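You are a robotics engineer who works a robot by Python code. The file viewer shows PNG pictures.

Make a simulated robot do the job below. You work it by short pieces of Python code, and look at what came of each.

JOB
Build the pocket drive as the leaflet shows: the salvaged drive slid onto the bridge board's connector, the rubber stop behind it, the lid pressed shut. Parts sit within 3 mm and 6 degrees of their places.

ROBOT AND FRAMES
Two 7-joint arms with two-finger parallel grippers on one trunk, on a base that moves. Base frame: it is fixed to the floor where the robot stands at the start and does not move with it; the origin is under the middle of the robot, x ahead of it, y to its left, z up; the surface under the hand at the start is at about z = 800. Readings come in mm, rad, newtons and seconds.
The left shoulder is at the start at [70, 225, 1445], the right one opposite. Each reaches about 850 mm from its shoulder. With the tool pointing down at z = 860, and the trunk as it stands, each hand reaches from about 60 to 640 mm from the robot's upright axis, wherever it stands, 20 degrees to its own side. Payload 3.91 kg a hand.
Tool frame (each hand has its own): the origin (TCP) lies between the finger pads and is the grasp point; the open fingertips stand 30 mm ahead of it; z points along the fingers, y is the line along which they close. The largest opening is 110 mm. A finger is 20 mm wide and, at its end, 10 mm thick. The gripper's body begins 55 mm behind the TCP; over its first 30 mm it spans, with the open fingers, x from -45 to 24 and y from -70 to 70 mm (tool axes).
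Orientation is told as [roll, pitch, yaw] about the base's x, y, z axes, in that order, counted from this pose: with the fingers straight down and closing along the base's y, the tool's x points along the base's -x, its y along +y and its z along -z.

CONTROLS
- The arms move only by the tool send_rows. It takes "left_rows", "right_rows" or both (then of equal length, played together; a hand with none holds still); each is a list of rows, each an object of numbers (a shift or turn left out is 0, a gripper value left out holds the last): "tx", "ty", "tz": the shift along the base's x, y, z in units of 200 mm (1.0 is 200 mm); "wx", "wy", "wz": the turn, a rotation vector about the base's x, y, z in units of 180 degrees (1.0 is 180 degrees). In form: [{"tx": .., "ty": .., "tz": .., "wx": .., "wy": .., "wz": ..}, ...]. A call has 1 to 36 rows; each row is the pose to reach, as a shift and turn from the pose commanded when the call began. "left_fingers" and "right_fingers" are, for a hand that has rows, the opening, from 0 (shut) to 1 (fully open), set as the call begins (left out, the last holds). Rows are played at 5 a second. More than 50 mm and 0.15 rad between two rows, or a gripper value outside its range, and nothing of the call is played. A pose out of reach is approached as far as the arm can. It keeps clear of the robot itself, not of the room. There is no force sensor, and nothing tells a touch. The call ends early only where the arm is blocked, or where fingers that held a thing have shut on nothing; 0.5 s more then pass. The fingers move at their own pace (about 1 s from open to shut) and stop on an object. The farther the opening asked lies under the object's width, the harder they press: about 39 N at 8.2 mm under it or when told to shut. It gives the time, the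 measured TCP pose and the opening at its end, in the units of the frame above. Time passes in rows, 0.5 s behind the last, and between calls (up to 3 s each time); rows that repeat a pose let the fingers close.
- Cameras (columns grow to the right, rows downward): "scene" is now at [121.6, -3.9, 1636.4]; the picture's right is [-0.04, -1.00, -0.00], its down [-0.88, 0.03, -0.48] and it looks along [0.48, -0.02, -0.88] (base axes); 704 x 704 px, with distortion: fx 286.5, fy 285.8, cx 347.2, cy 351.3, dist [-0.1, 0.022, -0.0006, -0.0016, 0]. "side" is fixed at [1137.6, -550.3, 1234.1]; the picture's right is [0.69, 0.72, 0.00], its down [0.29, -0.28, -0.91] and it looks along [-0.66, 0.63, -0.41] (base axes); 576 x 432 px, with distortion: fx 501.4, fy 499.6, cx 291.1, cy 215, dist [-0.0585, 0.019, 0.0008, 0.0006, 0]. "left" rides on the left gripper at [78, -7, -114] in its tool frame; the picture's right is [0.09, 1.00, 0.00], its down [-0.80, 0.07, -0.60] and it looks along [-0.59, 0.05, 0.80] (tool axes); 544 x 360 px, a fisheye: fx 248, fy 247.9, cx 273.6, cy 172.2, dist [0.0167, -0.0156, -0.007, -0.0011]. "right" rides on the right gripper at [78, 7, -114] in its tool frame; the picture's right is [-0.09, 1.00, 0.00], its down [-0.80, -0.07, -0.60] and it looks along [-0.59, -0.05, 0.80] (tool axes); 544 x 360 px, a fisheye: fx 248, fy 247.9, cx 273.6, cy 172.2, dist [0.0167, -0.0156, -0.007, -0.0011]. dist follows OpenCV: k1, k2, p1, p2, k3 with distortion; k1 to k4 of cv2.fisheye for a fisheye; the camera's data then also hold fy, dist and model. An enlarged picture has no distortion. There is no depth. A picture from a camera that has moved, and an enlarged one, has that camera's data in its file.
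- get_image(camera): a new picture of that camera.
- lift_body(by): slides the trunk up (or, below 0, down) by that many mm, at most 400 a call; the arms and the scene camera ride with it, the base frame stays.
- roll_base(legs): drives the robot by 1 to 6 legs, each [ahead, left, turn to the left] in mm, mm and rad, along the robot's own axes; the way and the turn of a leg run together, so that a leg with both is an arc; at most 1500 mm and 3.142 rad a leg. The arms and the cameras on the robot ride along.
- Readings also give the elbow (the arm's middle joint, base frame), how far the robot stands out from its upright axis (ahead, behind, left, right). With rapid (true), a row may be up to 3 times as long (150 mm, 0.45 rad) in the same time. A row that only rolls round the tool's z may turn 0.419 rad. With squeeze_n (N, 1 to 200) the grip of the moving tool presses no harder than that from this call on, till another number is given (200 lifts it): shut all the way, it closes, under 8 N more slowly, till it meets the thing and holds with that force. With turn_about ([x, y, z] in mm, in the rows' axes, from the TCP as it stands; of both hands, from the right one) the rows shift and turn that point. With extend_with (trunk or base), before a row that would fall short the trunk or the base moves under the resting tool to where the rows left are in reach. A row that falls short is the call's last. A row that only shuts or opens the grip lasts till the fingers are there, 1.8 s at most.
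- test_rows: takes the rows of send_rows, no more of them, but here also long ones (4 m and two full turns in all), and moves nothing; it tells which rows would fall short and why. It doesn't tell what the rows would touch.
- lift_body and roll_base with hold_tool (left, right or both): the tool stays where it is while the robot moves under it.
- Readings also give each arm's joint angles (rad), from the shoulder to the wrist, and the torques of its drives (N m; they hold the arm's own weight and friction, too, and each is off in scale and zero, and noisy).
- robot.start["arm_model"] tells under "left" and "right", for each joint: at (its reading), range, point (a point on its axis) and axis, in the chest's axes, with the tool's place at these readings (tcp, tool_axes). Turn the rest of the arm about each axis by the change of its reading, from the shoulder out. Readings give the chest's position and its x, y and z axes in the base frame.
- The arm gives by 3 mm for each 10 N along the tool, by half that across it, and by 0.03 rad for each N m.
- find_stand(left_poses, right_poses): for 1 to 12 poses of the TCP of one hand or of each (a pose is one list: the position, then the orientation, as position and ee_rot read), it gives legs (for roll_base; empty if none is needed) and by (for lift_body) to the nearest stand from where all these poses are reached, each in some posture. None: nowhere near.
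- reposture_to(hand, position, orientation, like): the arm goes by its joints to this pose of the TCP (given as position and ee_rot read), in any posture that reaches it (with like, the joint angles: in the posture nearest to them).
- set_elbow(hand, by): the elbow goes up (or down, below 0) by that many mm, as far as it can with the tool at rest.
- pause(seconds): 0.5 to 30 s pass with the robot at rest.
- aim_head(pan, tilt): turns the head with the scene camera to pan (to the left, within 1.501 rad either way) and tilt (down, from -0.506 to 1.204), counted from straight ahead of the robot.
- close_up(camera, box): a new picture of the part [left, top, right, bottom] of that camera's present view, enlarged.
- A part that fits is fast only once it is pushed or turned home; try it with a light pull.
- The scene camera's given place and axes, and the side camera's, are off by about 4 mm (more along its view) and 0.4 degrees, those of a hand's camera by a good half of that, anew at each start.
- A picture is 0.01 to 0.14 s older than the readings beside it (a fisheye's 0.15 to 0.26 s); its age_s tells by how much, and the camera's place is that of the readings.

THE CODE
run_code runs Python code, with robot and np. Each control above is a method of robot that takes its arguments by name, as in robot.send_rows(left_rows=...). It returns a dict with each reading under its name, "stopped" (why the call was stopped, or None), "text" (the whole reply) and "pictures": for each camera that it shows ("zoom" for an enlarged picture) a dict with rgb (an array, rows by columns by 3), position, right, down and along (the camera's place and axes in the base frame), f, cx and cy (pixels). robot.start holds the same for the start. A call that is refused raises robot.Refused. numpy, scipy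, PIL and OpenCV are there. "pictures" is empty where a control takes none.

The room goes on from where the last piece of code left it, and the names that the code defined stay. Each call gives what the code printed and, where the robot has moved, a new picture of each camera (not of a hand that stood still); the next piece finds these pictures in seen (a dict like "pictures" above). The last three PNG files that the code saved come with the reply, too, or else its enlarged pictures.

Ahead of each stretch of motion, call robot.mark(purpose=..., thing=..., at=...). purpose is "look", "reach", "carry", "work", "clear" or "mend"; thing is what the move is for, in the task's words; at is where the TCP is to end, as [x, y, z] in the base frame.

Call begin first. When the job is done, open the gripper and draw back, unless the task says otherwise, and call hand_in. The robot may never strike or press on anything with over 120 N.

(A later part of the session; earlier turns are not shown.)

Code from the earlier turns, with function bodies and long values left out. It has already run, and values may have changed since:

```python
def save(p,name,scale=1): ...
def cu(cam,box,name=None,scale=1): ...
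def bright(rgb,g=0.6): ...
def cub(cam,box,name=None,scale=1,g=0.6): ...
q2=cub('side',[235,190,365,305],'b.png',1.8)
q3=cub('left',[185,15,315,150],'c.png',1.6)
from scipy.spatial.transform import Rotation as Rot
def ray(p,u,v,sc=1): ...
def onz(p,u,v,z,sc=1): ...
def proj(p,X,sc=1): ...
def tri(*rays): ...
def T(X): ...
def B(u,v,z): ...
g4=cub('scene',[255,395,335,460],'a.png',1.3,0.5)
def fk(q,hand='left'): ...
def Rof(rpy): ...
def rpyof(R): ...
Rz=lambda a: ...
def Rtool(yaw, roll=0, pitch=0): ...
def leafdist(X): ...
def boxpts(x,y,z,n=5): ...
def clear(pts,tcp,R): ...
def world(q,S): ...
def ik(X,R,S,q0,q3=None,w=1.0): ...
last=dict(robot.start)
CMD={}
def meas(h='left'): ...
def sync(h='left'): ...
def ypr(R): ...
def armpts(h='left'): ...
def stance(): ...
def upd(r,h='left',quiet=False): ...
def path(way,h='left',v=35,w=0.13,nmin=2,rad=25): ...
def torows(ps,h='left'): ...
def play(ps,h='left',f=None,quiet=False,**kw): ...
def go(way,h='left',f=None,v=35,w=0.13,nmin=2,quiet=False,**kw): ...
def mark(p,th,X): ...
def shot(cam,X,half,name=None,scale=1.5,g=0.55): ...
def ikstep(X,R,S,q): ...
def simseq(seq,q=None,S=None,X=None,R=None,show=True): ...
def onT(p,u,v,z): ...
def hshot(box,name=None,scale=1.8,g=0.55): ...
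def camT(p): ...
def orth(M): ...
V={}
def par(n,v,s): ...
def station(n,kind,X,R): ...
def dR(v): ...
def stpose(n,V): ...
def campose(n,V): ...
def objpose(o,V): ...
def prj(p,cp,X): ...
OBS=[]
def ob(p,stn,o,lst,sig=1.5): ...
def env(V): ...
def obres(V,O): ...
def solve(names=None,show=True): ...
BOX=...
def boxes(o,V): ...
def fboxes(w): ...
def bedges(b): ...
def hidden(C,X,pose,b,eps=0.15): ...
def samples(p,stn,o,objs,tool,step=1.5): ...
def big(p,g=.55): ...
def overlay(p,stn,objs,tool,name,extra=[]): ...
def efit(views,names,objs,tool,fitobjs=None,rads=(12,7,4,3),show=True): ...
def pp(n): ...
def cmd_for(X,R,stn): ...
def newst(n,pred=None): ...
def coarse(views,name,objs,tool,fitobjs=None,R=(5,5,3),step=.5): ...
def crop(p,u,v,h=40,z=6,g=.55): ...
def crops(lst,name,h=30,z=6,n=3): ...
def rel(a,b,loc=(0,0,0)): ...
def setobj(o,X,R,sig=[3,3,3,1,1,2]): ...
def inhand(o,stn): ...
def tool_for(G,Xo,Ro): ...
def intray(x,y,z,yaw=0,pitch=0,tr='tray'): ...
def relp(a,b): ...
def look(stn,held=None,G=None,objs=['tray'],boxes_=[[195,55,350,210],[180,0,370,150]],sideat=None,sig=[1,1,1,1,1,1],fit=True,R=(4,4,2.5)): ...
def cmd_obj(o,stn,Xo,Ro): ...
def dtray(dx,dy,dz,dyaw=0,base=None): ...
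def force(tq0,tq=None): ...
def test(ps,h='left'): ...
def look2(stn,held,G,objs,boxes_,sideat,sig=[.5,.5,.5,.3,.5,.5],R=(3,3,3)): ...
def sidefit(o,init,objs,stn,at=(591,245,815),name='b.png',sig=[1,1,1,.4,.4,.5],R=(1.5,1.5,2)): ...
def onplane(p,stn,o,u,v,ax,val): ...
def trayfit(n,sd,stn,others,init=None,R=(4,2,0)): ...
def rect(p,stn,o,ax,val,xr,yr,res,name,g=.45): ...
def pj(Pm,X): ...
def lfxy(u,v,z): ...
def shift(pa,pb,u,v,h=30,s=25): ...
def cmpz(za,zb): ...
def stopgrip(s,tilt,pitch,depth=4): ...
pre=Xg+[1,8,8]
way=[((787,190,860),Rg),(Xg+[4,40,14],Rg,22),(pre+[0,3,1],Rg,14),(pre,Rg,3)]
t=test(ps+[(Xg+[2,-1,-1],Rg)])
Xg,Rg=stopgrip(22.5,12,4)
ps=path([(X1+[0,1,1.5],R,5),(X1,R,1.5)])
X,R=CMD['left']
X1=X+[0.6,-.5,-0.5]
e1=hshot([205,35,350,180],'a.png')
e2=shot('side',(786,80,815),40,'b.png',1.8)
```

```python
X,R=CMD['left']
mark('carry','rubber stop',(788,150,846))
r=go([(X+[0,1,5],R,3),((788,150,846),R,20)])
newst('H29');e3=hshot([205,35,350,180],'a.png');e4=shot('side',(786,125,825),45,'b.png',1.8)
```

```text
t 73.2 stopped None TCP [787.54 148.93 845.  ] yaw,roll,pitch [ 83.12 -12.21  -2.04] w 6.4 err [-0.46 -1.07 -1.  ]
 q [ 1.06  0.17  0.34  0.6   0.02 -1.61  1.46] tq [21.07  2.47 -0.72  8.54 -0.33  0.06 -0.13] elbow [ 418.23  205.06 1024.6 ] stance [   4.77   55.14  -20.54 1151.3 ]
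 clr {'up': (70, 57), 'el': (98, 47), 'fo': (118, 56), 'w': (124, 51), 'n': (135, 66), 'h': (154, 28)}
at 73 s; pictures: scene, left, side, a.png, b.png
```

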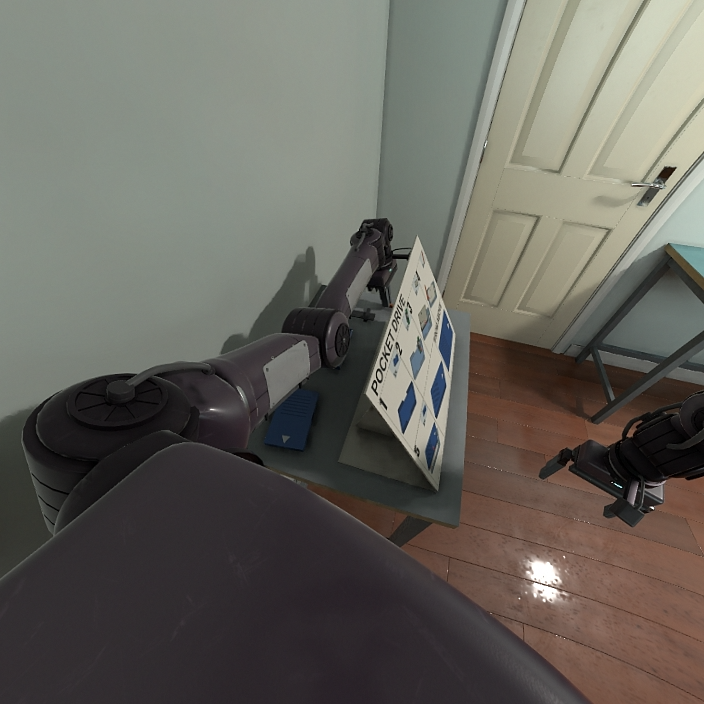

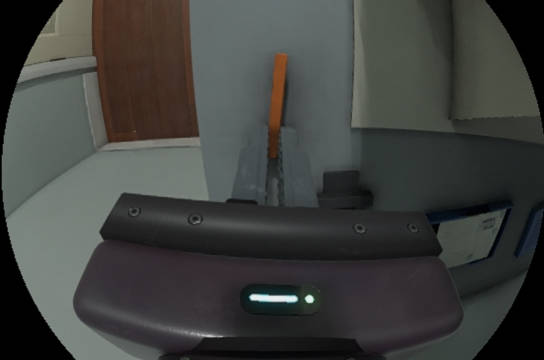

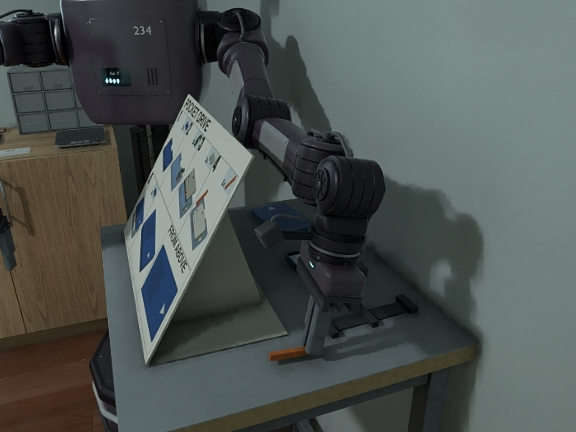

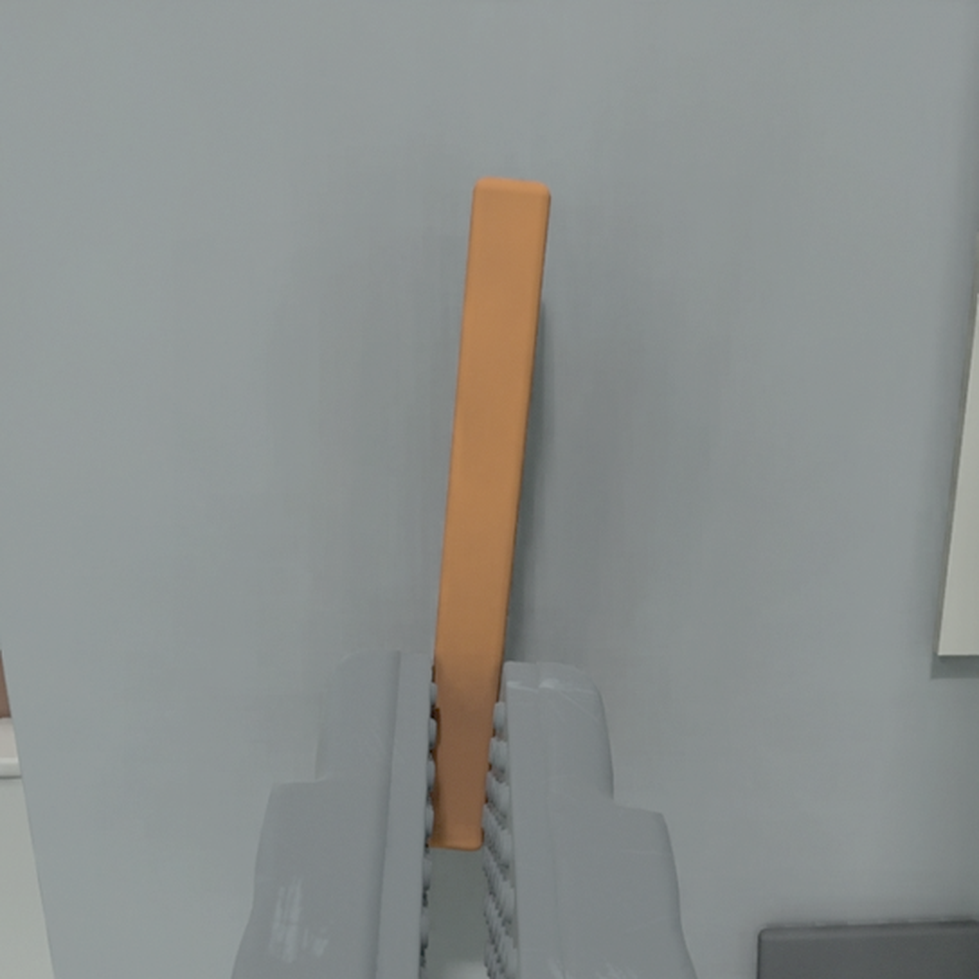

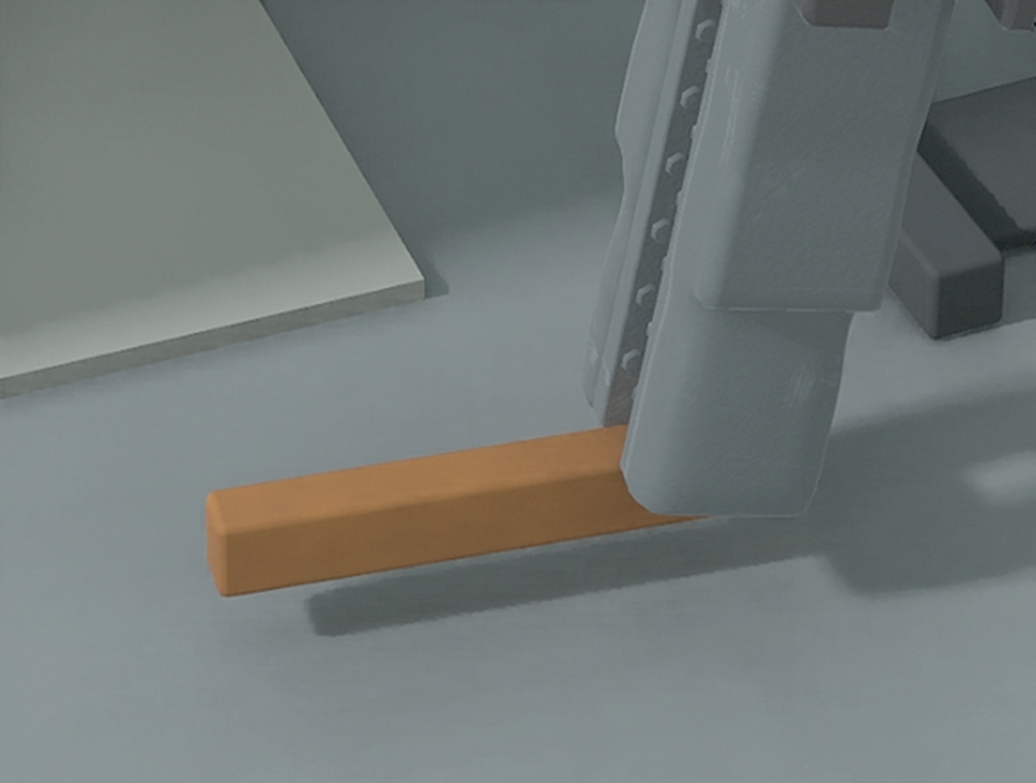

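```python
BOX['lid']=['-ll,ll,-lw,lw,-lh,0']
par('ll',68.5,3);par('lw',41,3);par('lh',11,3);par('lid',[368,256,811,0,0,187],[10,10,3,.01,.01,6])
par('ax',60,5);par('bx',44,5);par('by',9,3)
q3['w']=110
ob(q3,'H0','lid',[('ax,0,0',492,268),('bx,by,0',432,328),('bx,-by,0',510,359)])
ob(q3,'H0','lid',[('ll,lw,0',316,151),('ll,-lw,0',679,304),('-ll,-lw,0',493,823),('-ll,lw,0',199,730)],3)
ob(q2,'side','lid',[('ax,0,0',310,112),('bx,by,0',305,136),('bx,-by,0',356,125)])
ob(q2,'side','lid',[('-ll,lw,0',386,299),('-ll,lw,-lh',386,333),('-ll,-lw,0',631,239),('ll,lw,0',183,131),('ll,-lw,0',412,83)],3)
ob(g4,'sc0','lid',[('ax,0,0',590,213),('bx,by,0',640,164),('bx,-by,0',574,148)])
nm=['lid','ll','lw','lh','ax','bx','by','H0'];solve(nm,show=False)
ld=shot('side',(368,256,806),40,None,1.8)
efit([(q3,'H0'),(ld,'side'),(g4,'sc0')],nm,['lid'],None,rads=(5,3))
overlay(ld,'side',['lid'],None,'a.png')
# stop in hand
V['sw']=np.array([3.6]);setobj('stop_29',*(lambda G_,t:(t[0]+t[1]@G_[0],t[1]@G_[1]))(inhand('stop','H28'),stpose('H29',V)),[2,2,2,2,3,2])
ob(e3,'H29','stop_29',[('sw,-sl,sh',474,177),('-sw,-sl,sh',551,182),('sw,sl,sh',423,846),('-sw,sl,sh',483,851)],2)
ob(e4,'side','stop_29',[('sw,-sl,0',224,598),('sw,-sl,sh',221,535),('-sw,-sl,sh',204,491)],2)
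solve(['stop_29','H29'],show=False);efit([(e3,'H29'),(e4,'side')],['stop_29','H29'],['stop_29'],'H29',rads=(4,3))
G=inhand('stop_29','H29');print(rel('H29','stop_29',(-10,0,30)),rel('H29','stop_29',(10,0,30)),G[1])
V['tray']=V['tray_25'].copy()
Xp,Rp=tool_for(G,*intray(-59.1,0,18));print(Xp,ypr(Rp))
u0,v0,hd,zc=stance();Xl=V['lid'][:3];yl=V['lid'][5]
for zt in (1355,):
  for ya,yb in [(yl,3.5),(yl-180,183.5)]:
    simseq([('a',(775,215,862),CMD['left'][1],None),('b',(712,245,860),Rtool(88,-12,-1),None),('lift',None,None,(u0,v0,hd,zt)),('spl',Xp,Rp,None),('up',(520,255,865),Rtool(100),None),('lid',Xl+[0,0,45],Rtool(ya),None),('lid',Xl+[0,0,22],Rtool(ya),None),('lid2',(480,250,865),Rtool(95),None),('lid3',(593,246,850),Rtool(yb),None),('lid3',(593,246,836),Rtool(yb),None)])
```

```text
rms 0.37 bad []
[('H0', 'lid', 502, 0.34), ('side', 'lid', 415, 0.63), ('sc0', 'lid', 359, 0.48)]
lid [374.59 257.19 811.49  -0.     0.   187.73]
ll [69.06]
lw [40.98]
lh [11.]
ax [61.92]
bx [46.07]
by [9.15]
H0 [ 1.02  1.17  0.81  0.17 -0.09  0.03]
rms 0.57 bad []
[('H29', 'stop_29', 153, 0.37), ('side', 'stop_29', 160, 0.23)]
stop_29 [786.23 121.91 808.99  -0.05   0.29  -6.77]
H29 [ 0.35  0.74 -0.82  0.03  0.03  0.04]
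[ 0.24 31.38  3.86] [-0.01 11.8   7.94] [[-0.01 -0.98  0.2 ]
 [-1.   -0.   -0.07]
 [ 0.06 -0.2  -0.98]]
[529.84 269.86 853.34] [ 93.65 -11.55  -4.47]
a 0.1 [ 0.98  0.23  0.41  0.76 -0.02 -1.71  1.4 ] [ 410.  226. 1006.] wall (63, 'w') leaf (30, 'h')
b 0.1 [ 0.74  0.17  0.48  1.18  0.01 -1.92  1.42] [367. 224. 947.] wall (35, 'w') leaf (70, 'h')
lift 0.0 [ 0.72  0.22  0.54  0.61 -0.02 -1.35  1.36] [ 366.  241. 1148.] wall (35, 'w') leaf (64, 'el')
spl 0.1 [ 0.11 -0.19  0.74  1.6  -0.06 -1.56  1.31] [ 177.  186. 1062.] wall (11, 'w') leaf (58, 'el')
up 0.0 [-0.03 -0.    0.36  1.65  0.11 -1.63  1.63] [ 160.  245. 1055.] wall (16, 'w') leaf (79, 'h')
lid 0.0 [-0.44 -0.12  0.18  2.    0.83 -1.53  2.59] [  35.  252. 1077.] wall (38, 'h') leaf (61, 'w')
lid 0.0 [-0.4  -0.2   0.25  1.93  0.79 -1.45  2.54] [  37.  225. 1076.] wall (39, 'h') leaf (61, 'w')
lid2 0.0 [-0.15 -0.05  0.36  1.78  0.05 -1.62  1.6 ] [ 120.  244. 1056.] wall (39, 'h') leaf (65, 'w')
lid3 0.0 [ 0.23  0.14  0.43  1.27 -0.64 -1.53  0.61] [ 246.  259. 1072.] wall (34, 'w') leaf (73, 'h')
lid3 0.0 [ 0.23  0.16  0.4   1.23 -0.62 -1.48  0.62] [ 247.  264. 1072.] wall (34, 'w') leaf (98, 'w')
a 0.1 [ 0.98  0.23  0.41  0.76 -0.02 -1.71  1.4 ] [ 410.  226. 1006.] wall (63, 'w') leaf (30, 'h')
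b 0.1 [ 0.74  0.17  0.48  1.18  0.01 -1.92  1.42] [367. 224. 947.] wall (35, 'w') leaf (70, 'h')
lift 0.0 [ 0.72  0.22  0.54  0.61 -0.02 -1.35  1.36] [ 366.  241. 1148.] wall (35, 'w') leaf (64, 'el')
spl 0.1 [ 0.11 -0.19  0.74  1.6  -0.06 -1.56  1.31] [ 177.  186. 1062.] wall (11, 'w') leaf (58, 'el')
up 0.0 [-0.03 -0.    0.36  1.65  0.11 -1.63  1.63] [ 160.  245. 1055.] wall (16, 'w') leaf (79, 'h')
lid 0.0 [-0.42 -0.24  0.54  2.01 -0.66 -1.53  0.56] [  30.  223. 1079.] wall (31, 'w') leaf (79, 'h')
lid 0.0 [-0.44 -0.17  0.5   1.94 -0.63 -1.46  0.6 ] [  30.  243. 1078.] wall (28, 'w') leaf (109, 'w')
lid2 0.0 [-0.16 -0.05  0.35  1.78  0.1  -1.62  1.57] [ 120.  245. 1056.] wall (33, 'w') leaf (75, 'h')
lid3 0.0 [ 0.28  0.05  0.27  1.25  0.75 -1.52  2.54] [ 251.  225. 1074.] wall (47, 'h') leaf (52, 'w')
lid3 0.0 [ 0.3   0.03  0.31  1.2   0.73 -1.47  2.53] [ 252.  219. 1074.] wall (52, 'h') leaf (52, 'w')
at 73 s; pictures: a.png
```

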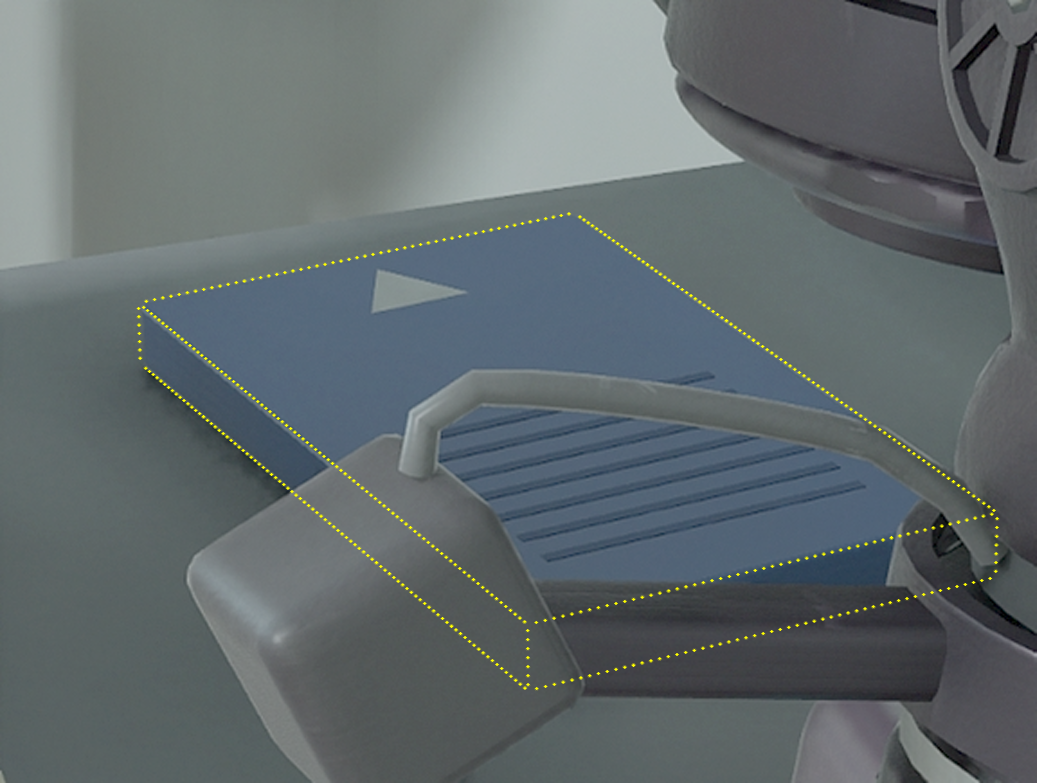

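```python
def intray2(x,y,z,roll=0,pitch=0,yaw=0,tr='tray'):
    Xt,Rt=objpose(tr,V);return Xt+Rt@np.array([x,y,z],float),Rt@Rot.from_euler('xyz',[roll,pitch,yaw],degrees=True).as_matrix()
Xp,Rp=tool_for(G,*intray2(-59.1,0,20.5,4.5,2.0));print(Xp,ypr(Rp))
mark('carry','rubber stop',Xp)
ps=path([((780,200,862),CMD['left'][1]),((712,245,861),Rtool(88,-11,-2))],v=26);t=test(ps);assert 'every row' in t['text']
r=play(ps)
r=robot.lift_body(by=205,hold_tool='left');upd(r);sync();print([l for l in r['text'].split('\n') if 'short' in l or 'allow' in l])
ps=path([(Xp+[25,-6,9],Rp),(Xp+[2,0,1.5],Rp,14),(Xp,Rp,2)],v=30);t=test(ps);assert 'every row' in t['text'] and stance()[3]>1340
simseq([('spl',Xp,Rp,None)])
r=play(ps+[ps[-1]]*2);tq_s=last['left_joint torques']
SB=[205,35,350,180]
def stoplook(n):
    newst(n);Xt,Rt=stpose(n,V);setobj('stop_'+n,Xt+Rt@G[0],Rt@G[1],[2,2,2,.5,.5,.5])
    p=hshot(SB,None,g=.45);big(p,.45);sd=shot('side',(545,245,820),42,None,1.8);save({'rgb':bright(p['rgb'],.45)},'c.png',1.8)
    al=['tray','drive_25','stop_'+n];overlay(p,n,al,n,'a.png');overlay(sd,'side',al,n,'b.png');return p,sd
p,sd=stoplook('H30')
```

```text
[531.32 267.09 857.95] [93.32 -7.19 -2.14]
every row is in reach
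t 75.7 stopped None TCP [712.78 243.57 860.9 ] yaw,roll,pitch [ 87.83 -10.57  -1.8 ] w 6.4 err [ 0.78 -1.43 -0.1 ]
 q [ 0.72  0.17  0.45  1.22  0.04 -1.92  1.4 ] tq [16.51  4.25 -1.24  8.77 -0.12 -0.12 -0.14] elbow [362.12 224.02 942.6 ] stance [   5.55   54.06  -20.54 1151.6 ]
 clr {'up': (71, 87), 'el': (77, 104), 'fo': (57, 121), 'w': (39, 121), 'n': (49, 140), 'h': (63, 86)}
t 79.4 stopped None TCP [712.57 243.05 859.  ] yaw,roll,pitch [ 87.83 -10.57  -1.8 ] w 6.4 err [ 0.57 -1.95 -2.  ]
 q [ 0.68  0.21  0.52  0.68 -0.07 -1.36  1.42] tq [16.86  5.18 -0.82  8.14 -0.31  0.03 -0.11] elbow [ 354.88  236.6  1139.7 ] stance [   6.89   53.97  -20.54 1354.7 ]
 clr {'up': (71, 101), 'el': (63, 91), 'fo': (48, 111), 'w': (39, 125), 'n': (49, 140), 'h': (63, 87)}
[]
every row is in reach
spl 0.0 [ 0.06 -0.12  0.61  1.61 -0.07 -1.59  1.44] [ 174.  207. 1057.] wall (28, 'w') leaf (64, 'el')
t 81.8 stopped None TCP [529.06 267.09 858.7 ] yaw,roll,pitch [93.44 -7.6  -2.5 ] w 6.4 err [-2.26 -0.    0.75]
 q [ 0.06 -0.13  0.62  1.63 -0.03 -1.59  1.4 ] tq [ 8.71  3.1  -1.11  8.48 -0.23  0.   -0.12] elbow [ 169.21  204.32 1058.  ] stance [   4.16   54.02  -20.54 1355.2 ]
 clr {'up': (71, 123), 'el': (99, 113), 'fo': (46, 93), 'w': (25, 128), 'n': (35, 155), 'h': (43, 104)}
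at 82 s; pictures: scene, right, left, side, c.png, a.png, b.png
```

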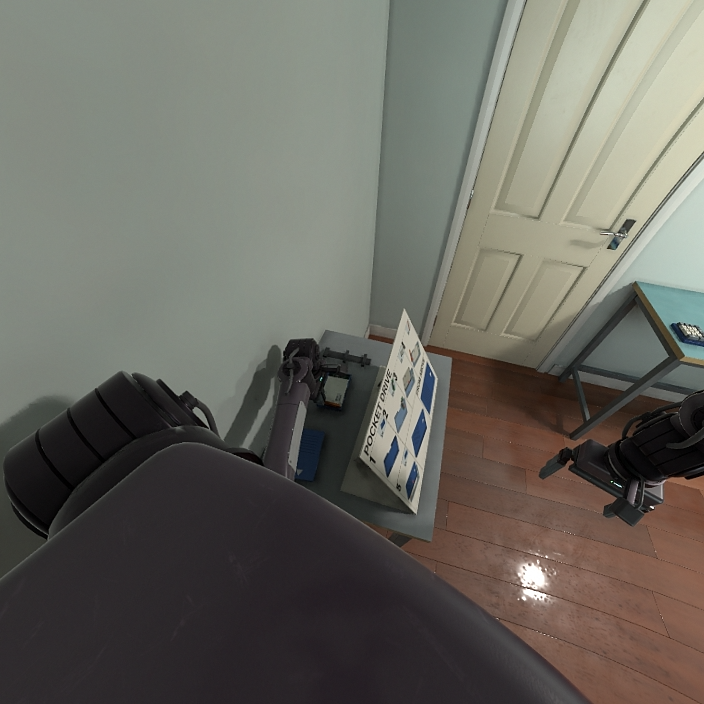

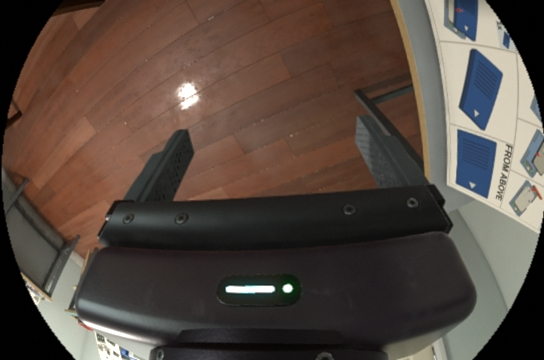

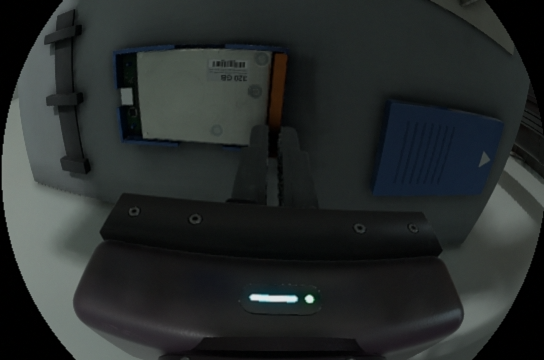

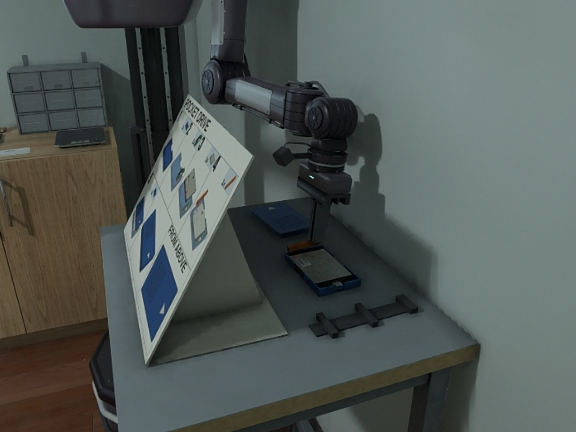

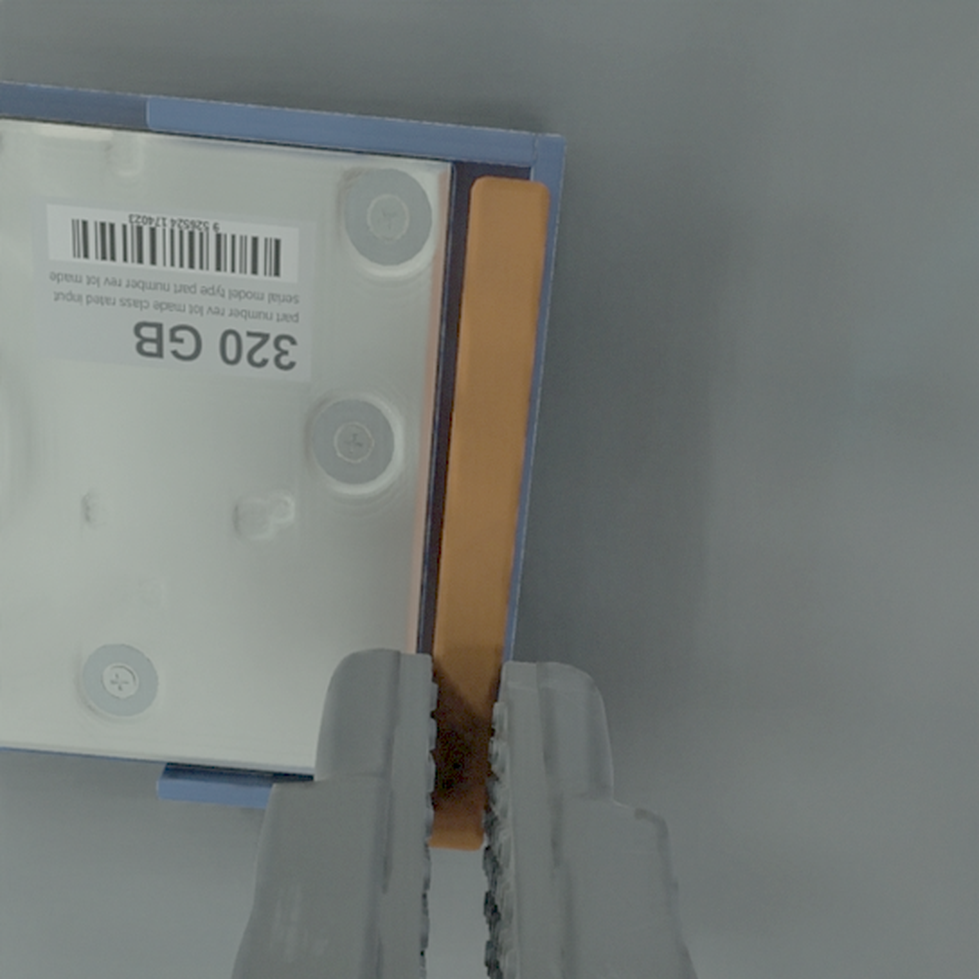

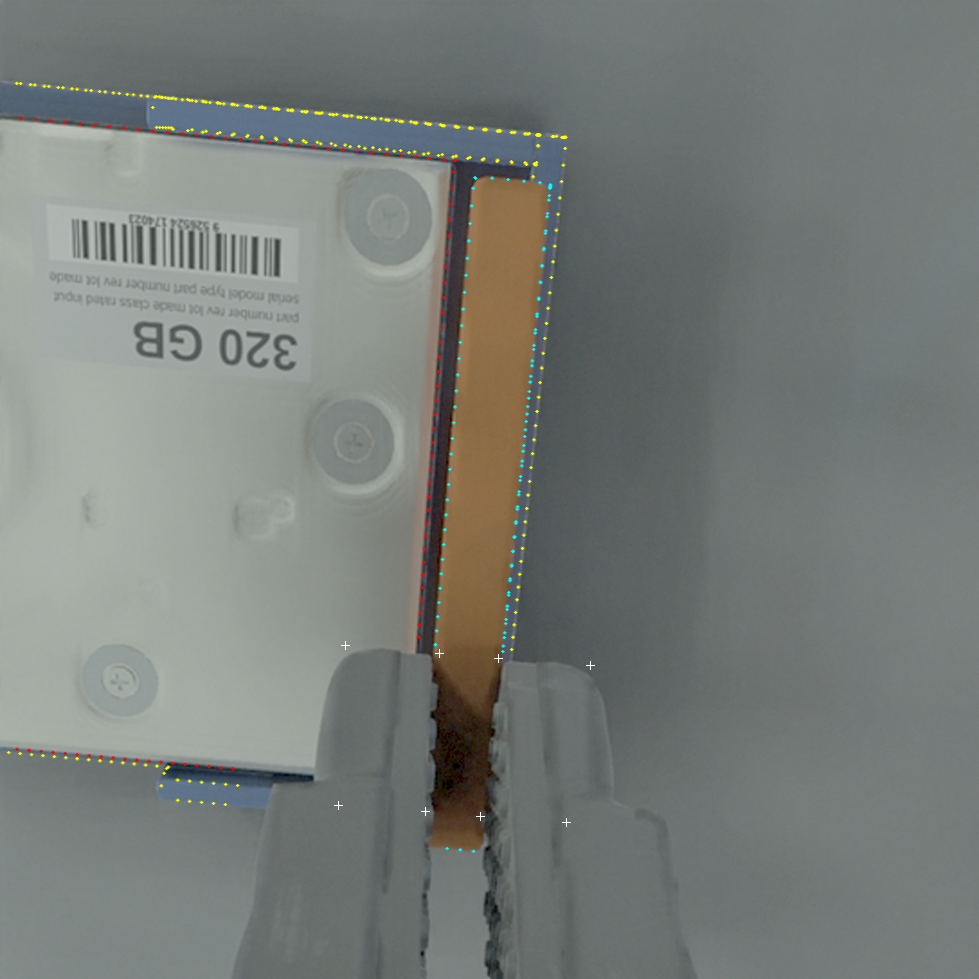

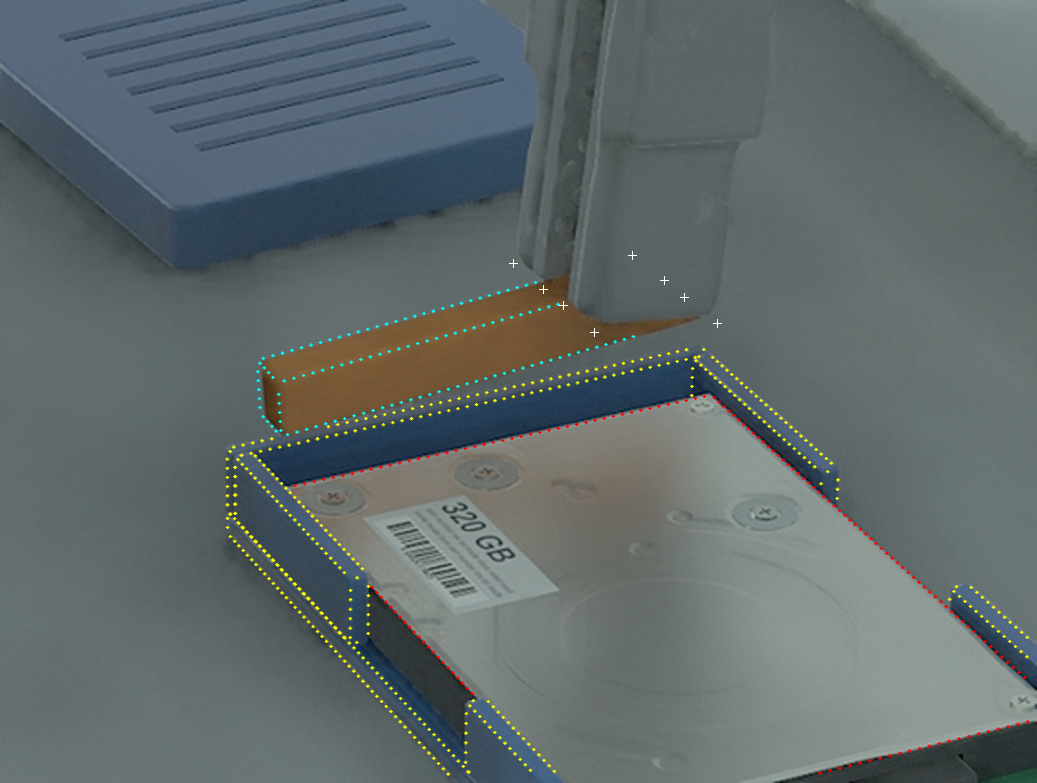

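```python
OBS[:]=[o for o in OBS if o[2] in('lid',)]
def stopfit(n,p,sd):
    s='stop_'+n;al=['tray','drive_25',s];p2=hshot([105,35,260,155],None,g=.45);big(p2,.45)
    vs=[(p,n),(p2,n)];coarse(vs,n,al,n,fitobjs=al[:2],R=(2.5,2.5,2))
    Xt,Rt=stpose(n,V);setobj(s,Xt+Rt@G[0],Rt@G[1],[.5,.5,.5,.5,.5,.5])
    efit(vs,[n],al,n,fitobjs=al[:2],rads=(5,3))
    Xt,Rt=stpose(n,V);setobj(s,Xt+Rt@G[0],Rt@G[1],[.5,.5,.5,.5,.5,.5]);relp(s,'tray')
    efit([(p,n),(sd,'side')],[s],al,n,fitobjs=[s],rads=(5,3),show=False);relp(s,'tray')
    print('free end bottom',rel(s,'tray',(0,-33.7,0)),'top',rel(s,'tray',(0,-33.7,8.9)),'held end bottom',rel(s,'tray',(0,33.7,0)),'top',rel(s,'tray',(0,33.7,8.9)),'finger',rel(n,'tray',(-10,6,30)))
    overlay(p,n,al,n,'a.png');overlay(sd,'side',al,n,'b.png')
stopfit('H30',p,sd)
lp=hshot([370,90,505,205],None,g=.45)
e=rel('stop_H30','tray',(0,0,4));dx=-59.1-e[0];dy=-e[1];print(dx,dy);assert abs(dx)<3 and abs(dy)<2
ps=[dtray(dx*.7,dy*.7,-1.2),dtray(dx,dy,-2.6),dtray(dx,dy,-3.4)]
r=play(ps+[ps[-1]]*2)
p,sd=stoplook('H31');stopfit('H31',p,sd)
```

```text
coarse [-0.5  0.   0.5]
[('H30', 'tray', 341, 0.28), ('H30', 'drive_25', 109, 0.21), ('H30', 'tray', 903, 0.64), ('H30', 'drive_25', 168, 1.69)]
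H30 [-0.03 -0.18  0.37  0.39  0.27 -0.08]
stop_H30 in tray [-61.33  -0.06  21.64] [4.47 1.92 0.02]
[('H30', 'stop_H30', 156, 0.82), ('side', 'stop_H30', 141, 0.23)]
stop_H30 in tray [-61.4    0.14  21.12] [4.27 2.36 0.04]
free end bottom [-61.48 -33.46  18.62] top [-61.11 -34.13  27.49] held end bottom [-61.32  33.75  23.63] top [-60.95  33.09  32.5 ] finger [-66.89  30.94  27.73]
2.133027787718504 0.15586386222278278
t 82.9 stopped None TCP [532.12 268.05 855.3 ] yaw,roll,pitch [93.44 -7.6  -2.5 ] w 6.4 err [-1.31  0.67  0.75]
 q [ 0.07 -0.13  0.62  1.61 -0.03 -1.58  1.4 ] tq [ 8.    2.56 -1.33  8.95 -0.2   0.04 -0.09] elbow [ 171.48  206.9  1056.8 ] stance [   4.16   54.02  -20.54 1355.2 ]
 clr {'up': (71, 121), 'el': (98, 111), 'fo': (46, 93), 'w': (25, 128), 'n': (35, 155), 'h': (42, 106)}
coarse [-0.5 -0.5  1. ]
[('H31', 'tray', 479, 0.41), ('H31', 'drive_25', 64, 0.29), ('H31', 'tray', 884, 0.68), ('H31', 'drive_25', 162, 0.84)]
H31 [ 0.03 -0.52  0.74  0.45  0.2  -0.06]
stop_H31 in tray [-58.12   0.4   18.59] [4.52 1.85 0.04]
[('H31', 'stop_H31', 154, 0.45), ('side', 'stop_H31', 137, 0.2)]
stop_H31 in tray [-58.23   0.3   18.56] [4.26 2.12 0.08]
free end bottom [-58.28 -33.31  16.06] top [-57.95 -33.97  24.93] held end bottom [-58.19  33.91  21.06] top [-57.86  33.25  29.93] finger [-63.7  31.4  24.7]
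at 83 s; pictures: scene, side, c.png, a.png, b.png
```

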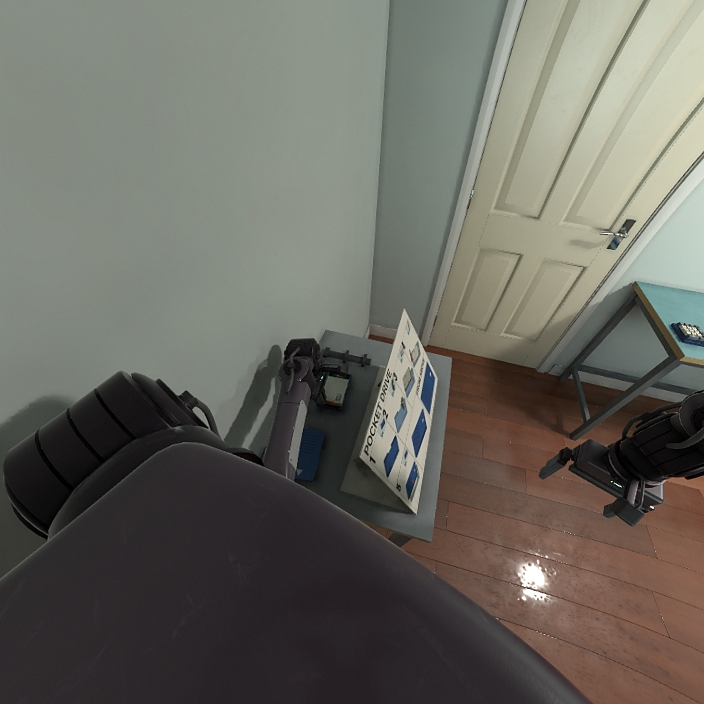

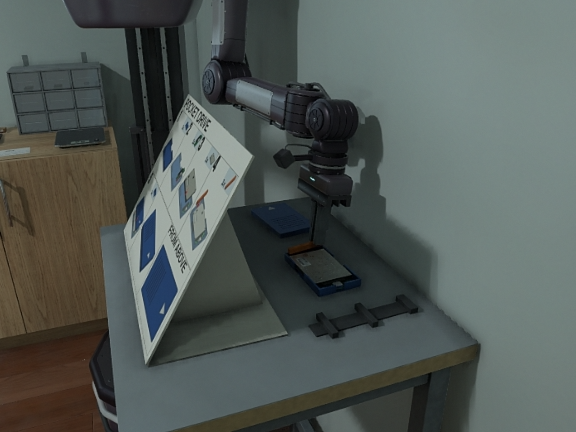

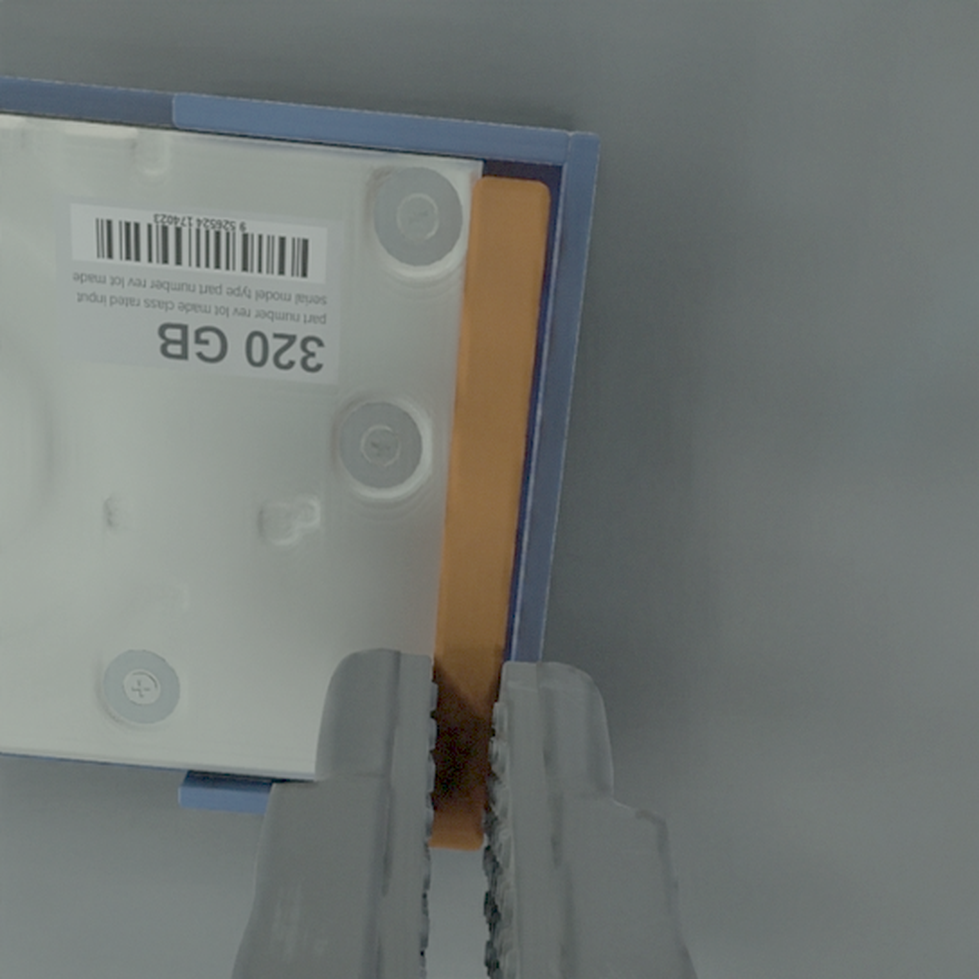

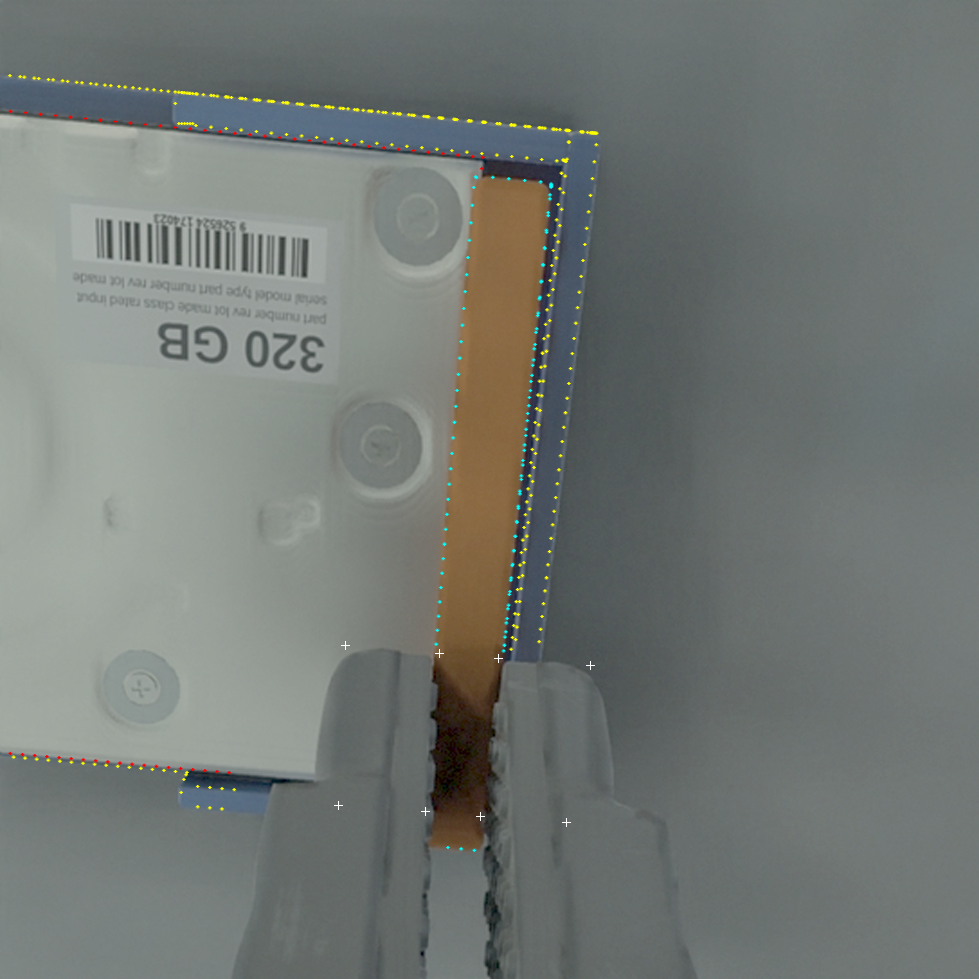

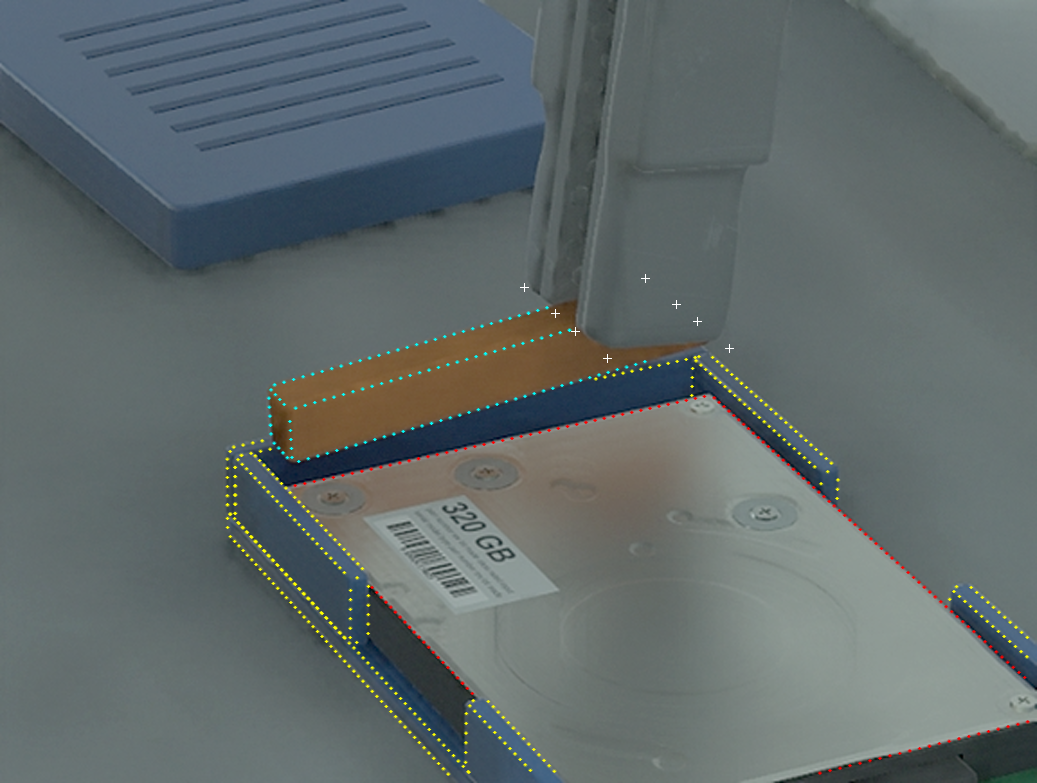

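```python
ps=[dtray(-.3,-.1,-1.6),dtray(-.6,-.1,-2.8),dtray(-.9,-.1,-3.0)]
r=play(ps+[ps[-1]]*2)
p,sd=stoplook('H32');stopfit('H32',p,sd)
```

```text
t 84.0 stopped None TCP [530.17 267.02 852.6 ] yaw,roll,pitch [93.44 -7.6  -2.5 ] w 6.4 err [-2.37 -0.21  1.05]
 q [ 0.07 -0.13  0.62  1.6  -0.03 -1.57  1.39] tq [ 8.52  3.56 -1.43  8.79 -0.18 -0.03 -0.1 ] elbow [ 171.73  204.51 1054.4 ] stance [   4.16   54.02  -20.54 1355.2 ]
 clr {'up': (71, 121), 'el': (98, 111), 'fo': (46, 93), 'w': (24, 129), 'n': (34, 156), 'h': (43, 107)}
coarse [0. 1. 0.]
[('H32', 'tray', 370, 0.39), ('H32', 'drive_25', 110, 0.18), ('H32', 'tray', 850, 0.55), ('H32', 'drive_25', 156, 0.76)]
H32 [ 0.34  0.79  0.11  0.39  0.17 -0.04]
stop_H32 in tray [-59.72   0.74  15.28] [4.46 1.83 0.06]
[('H32', 'stop_H32', 139, 0.55), ('side', 'stop_H32', 140, 0.15)]
stop_H32 in tray [-59.78   0.61  15.42] [4.22 2.13 0.12]
free end bottom [-59.81 -32.99  12.94] top [-59.47 -33.65  21.81] held end bottom [-59.76  34.22  17.9 ] top [-59.43  33.57  26.77] finger [-65.31  31.74  21.36]
at 84 s; pictures: scene, left, side, c.png, a.png, b.png
```

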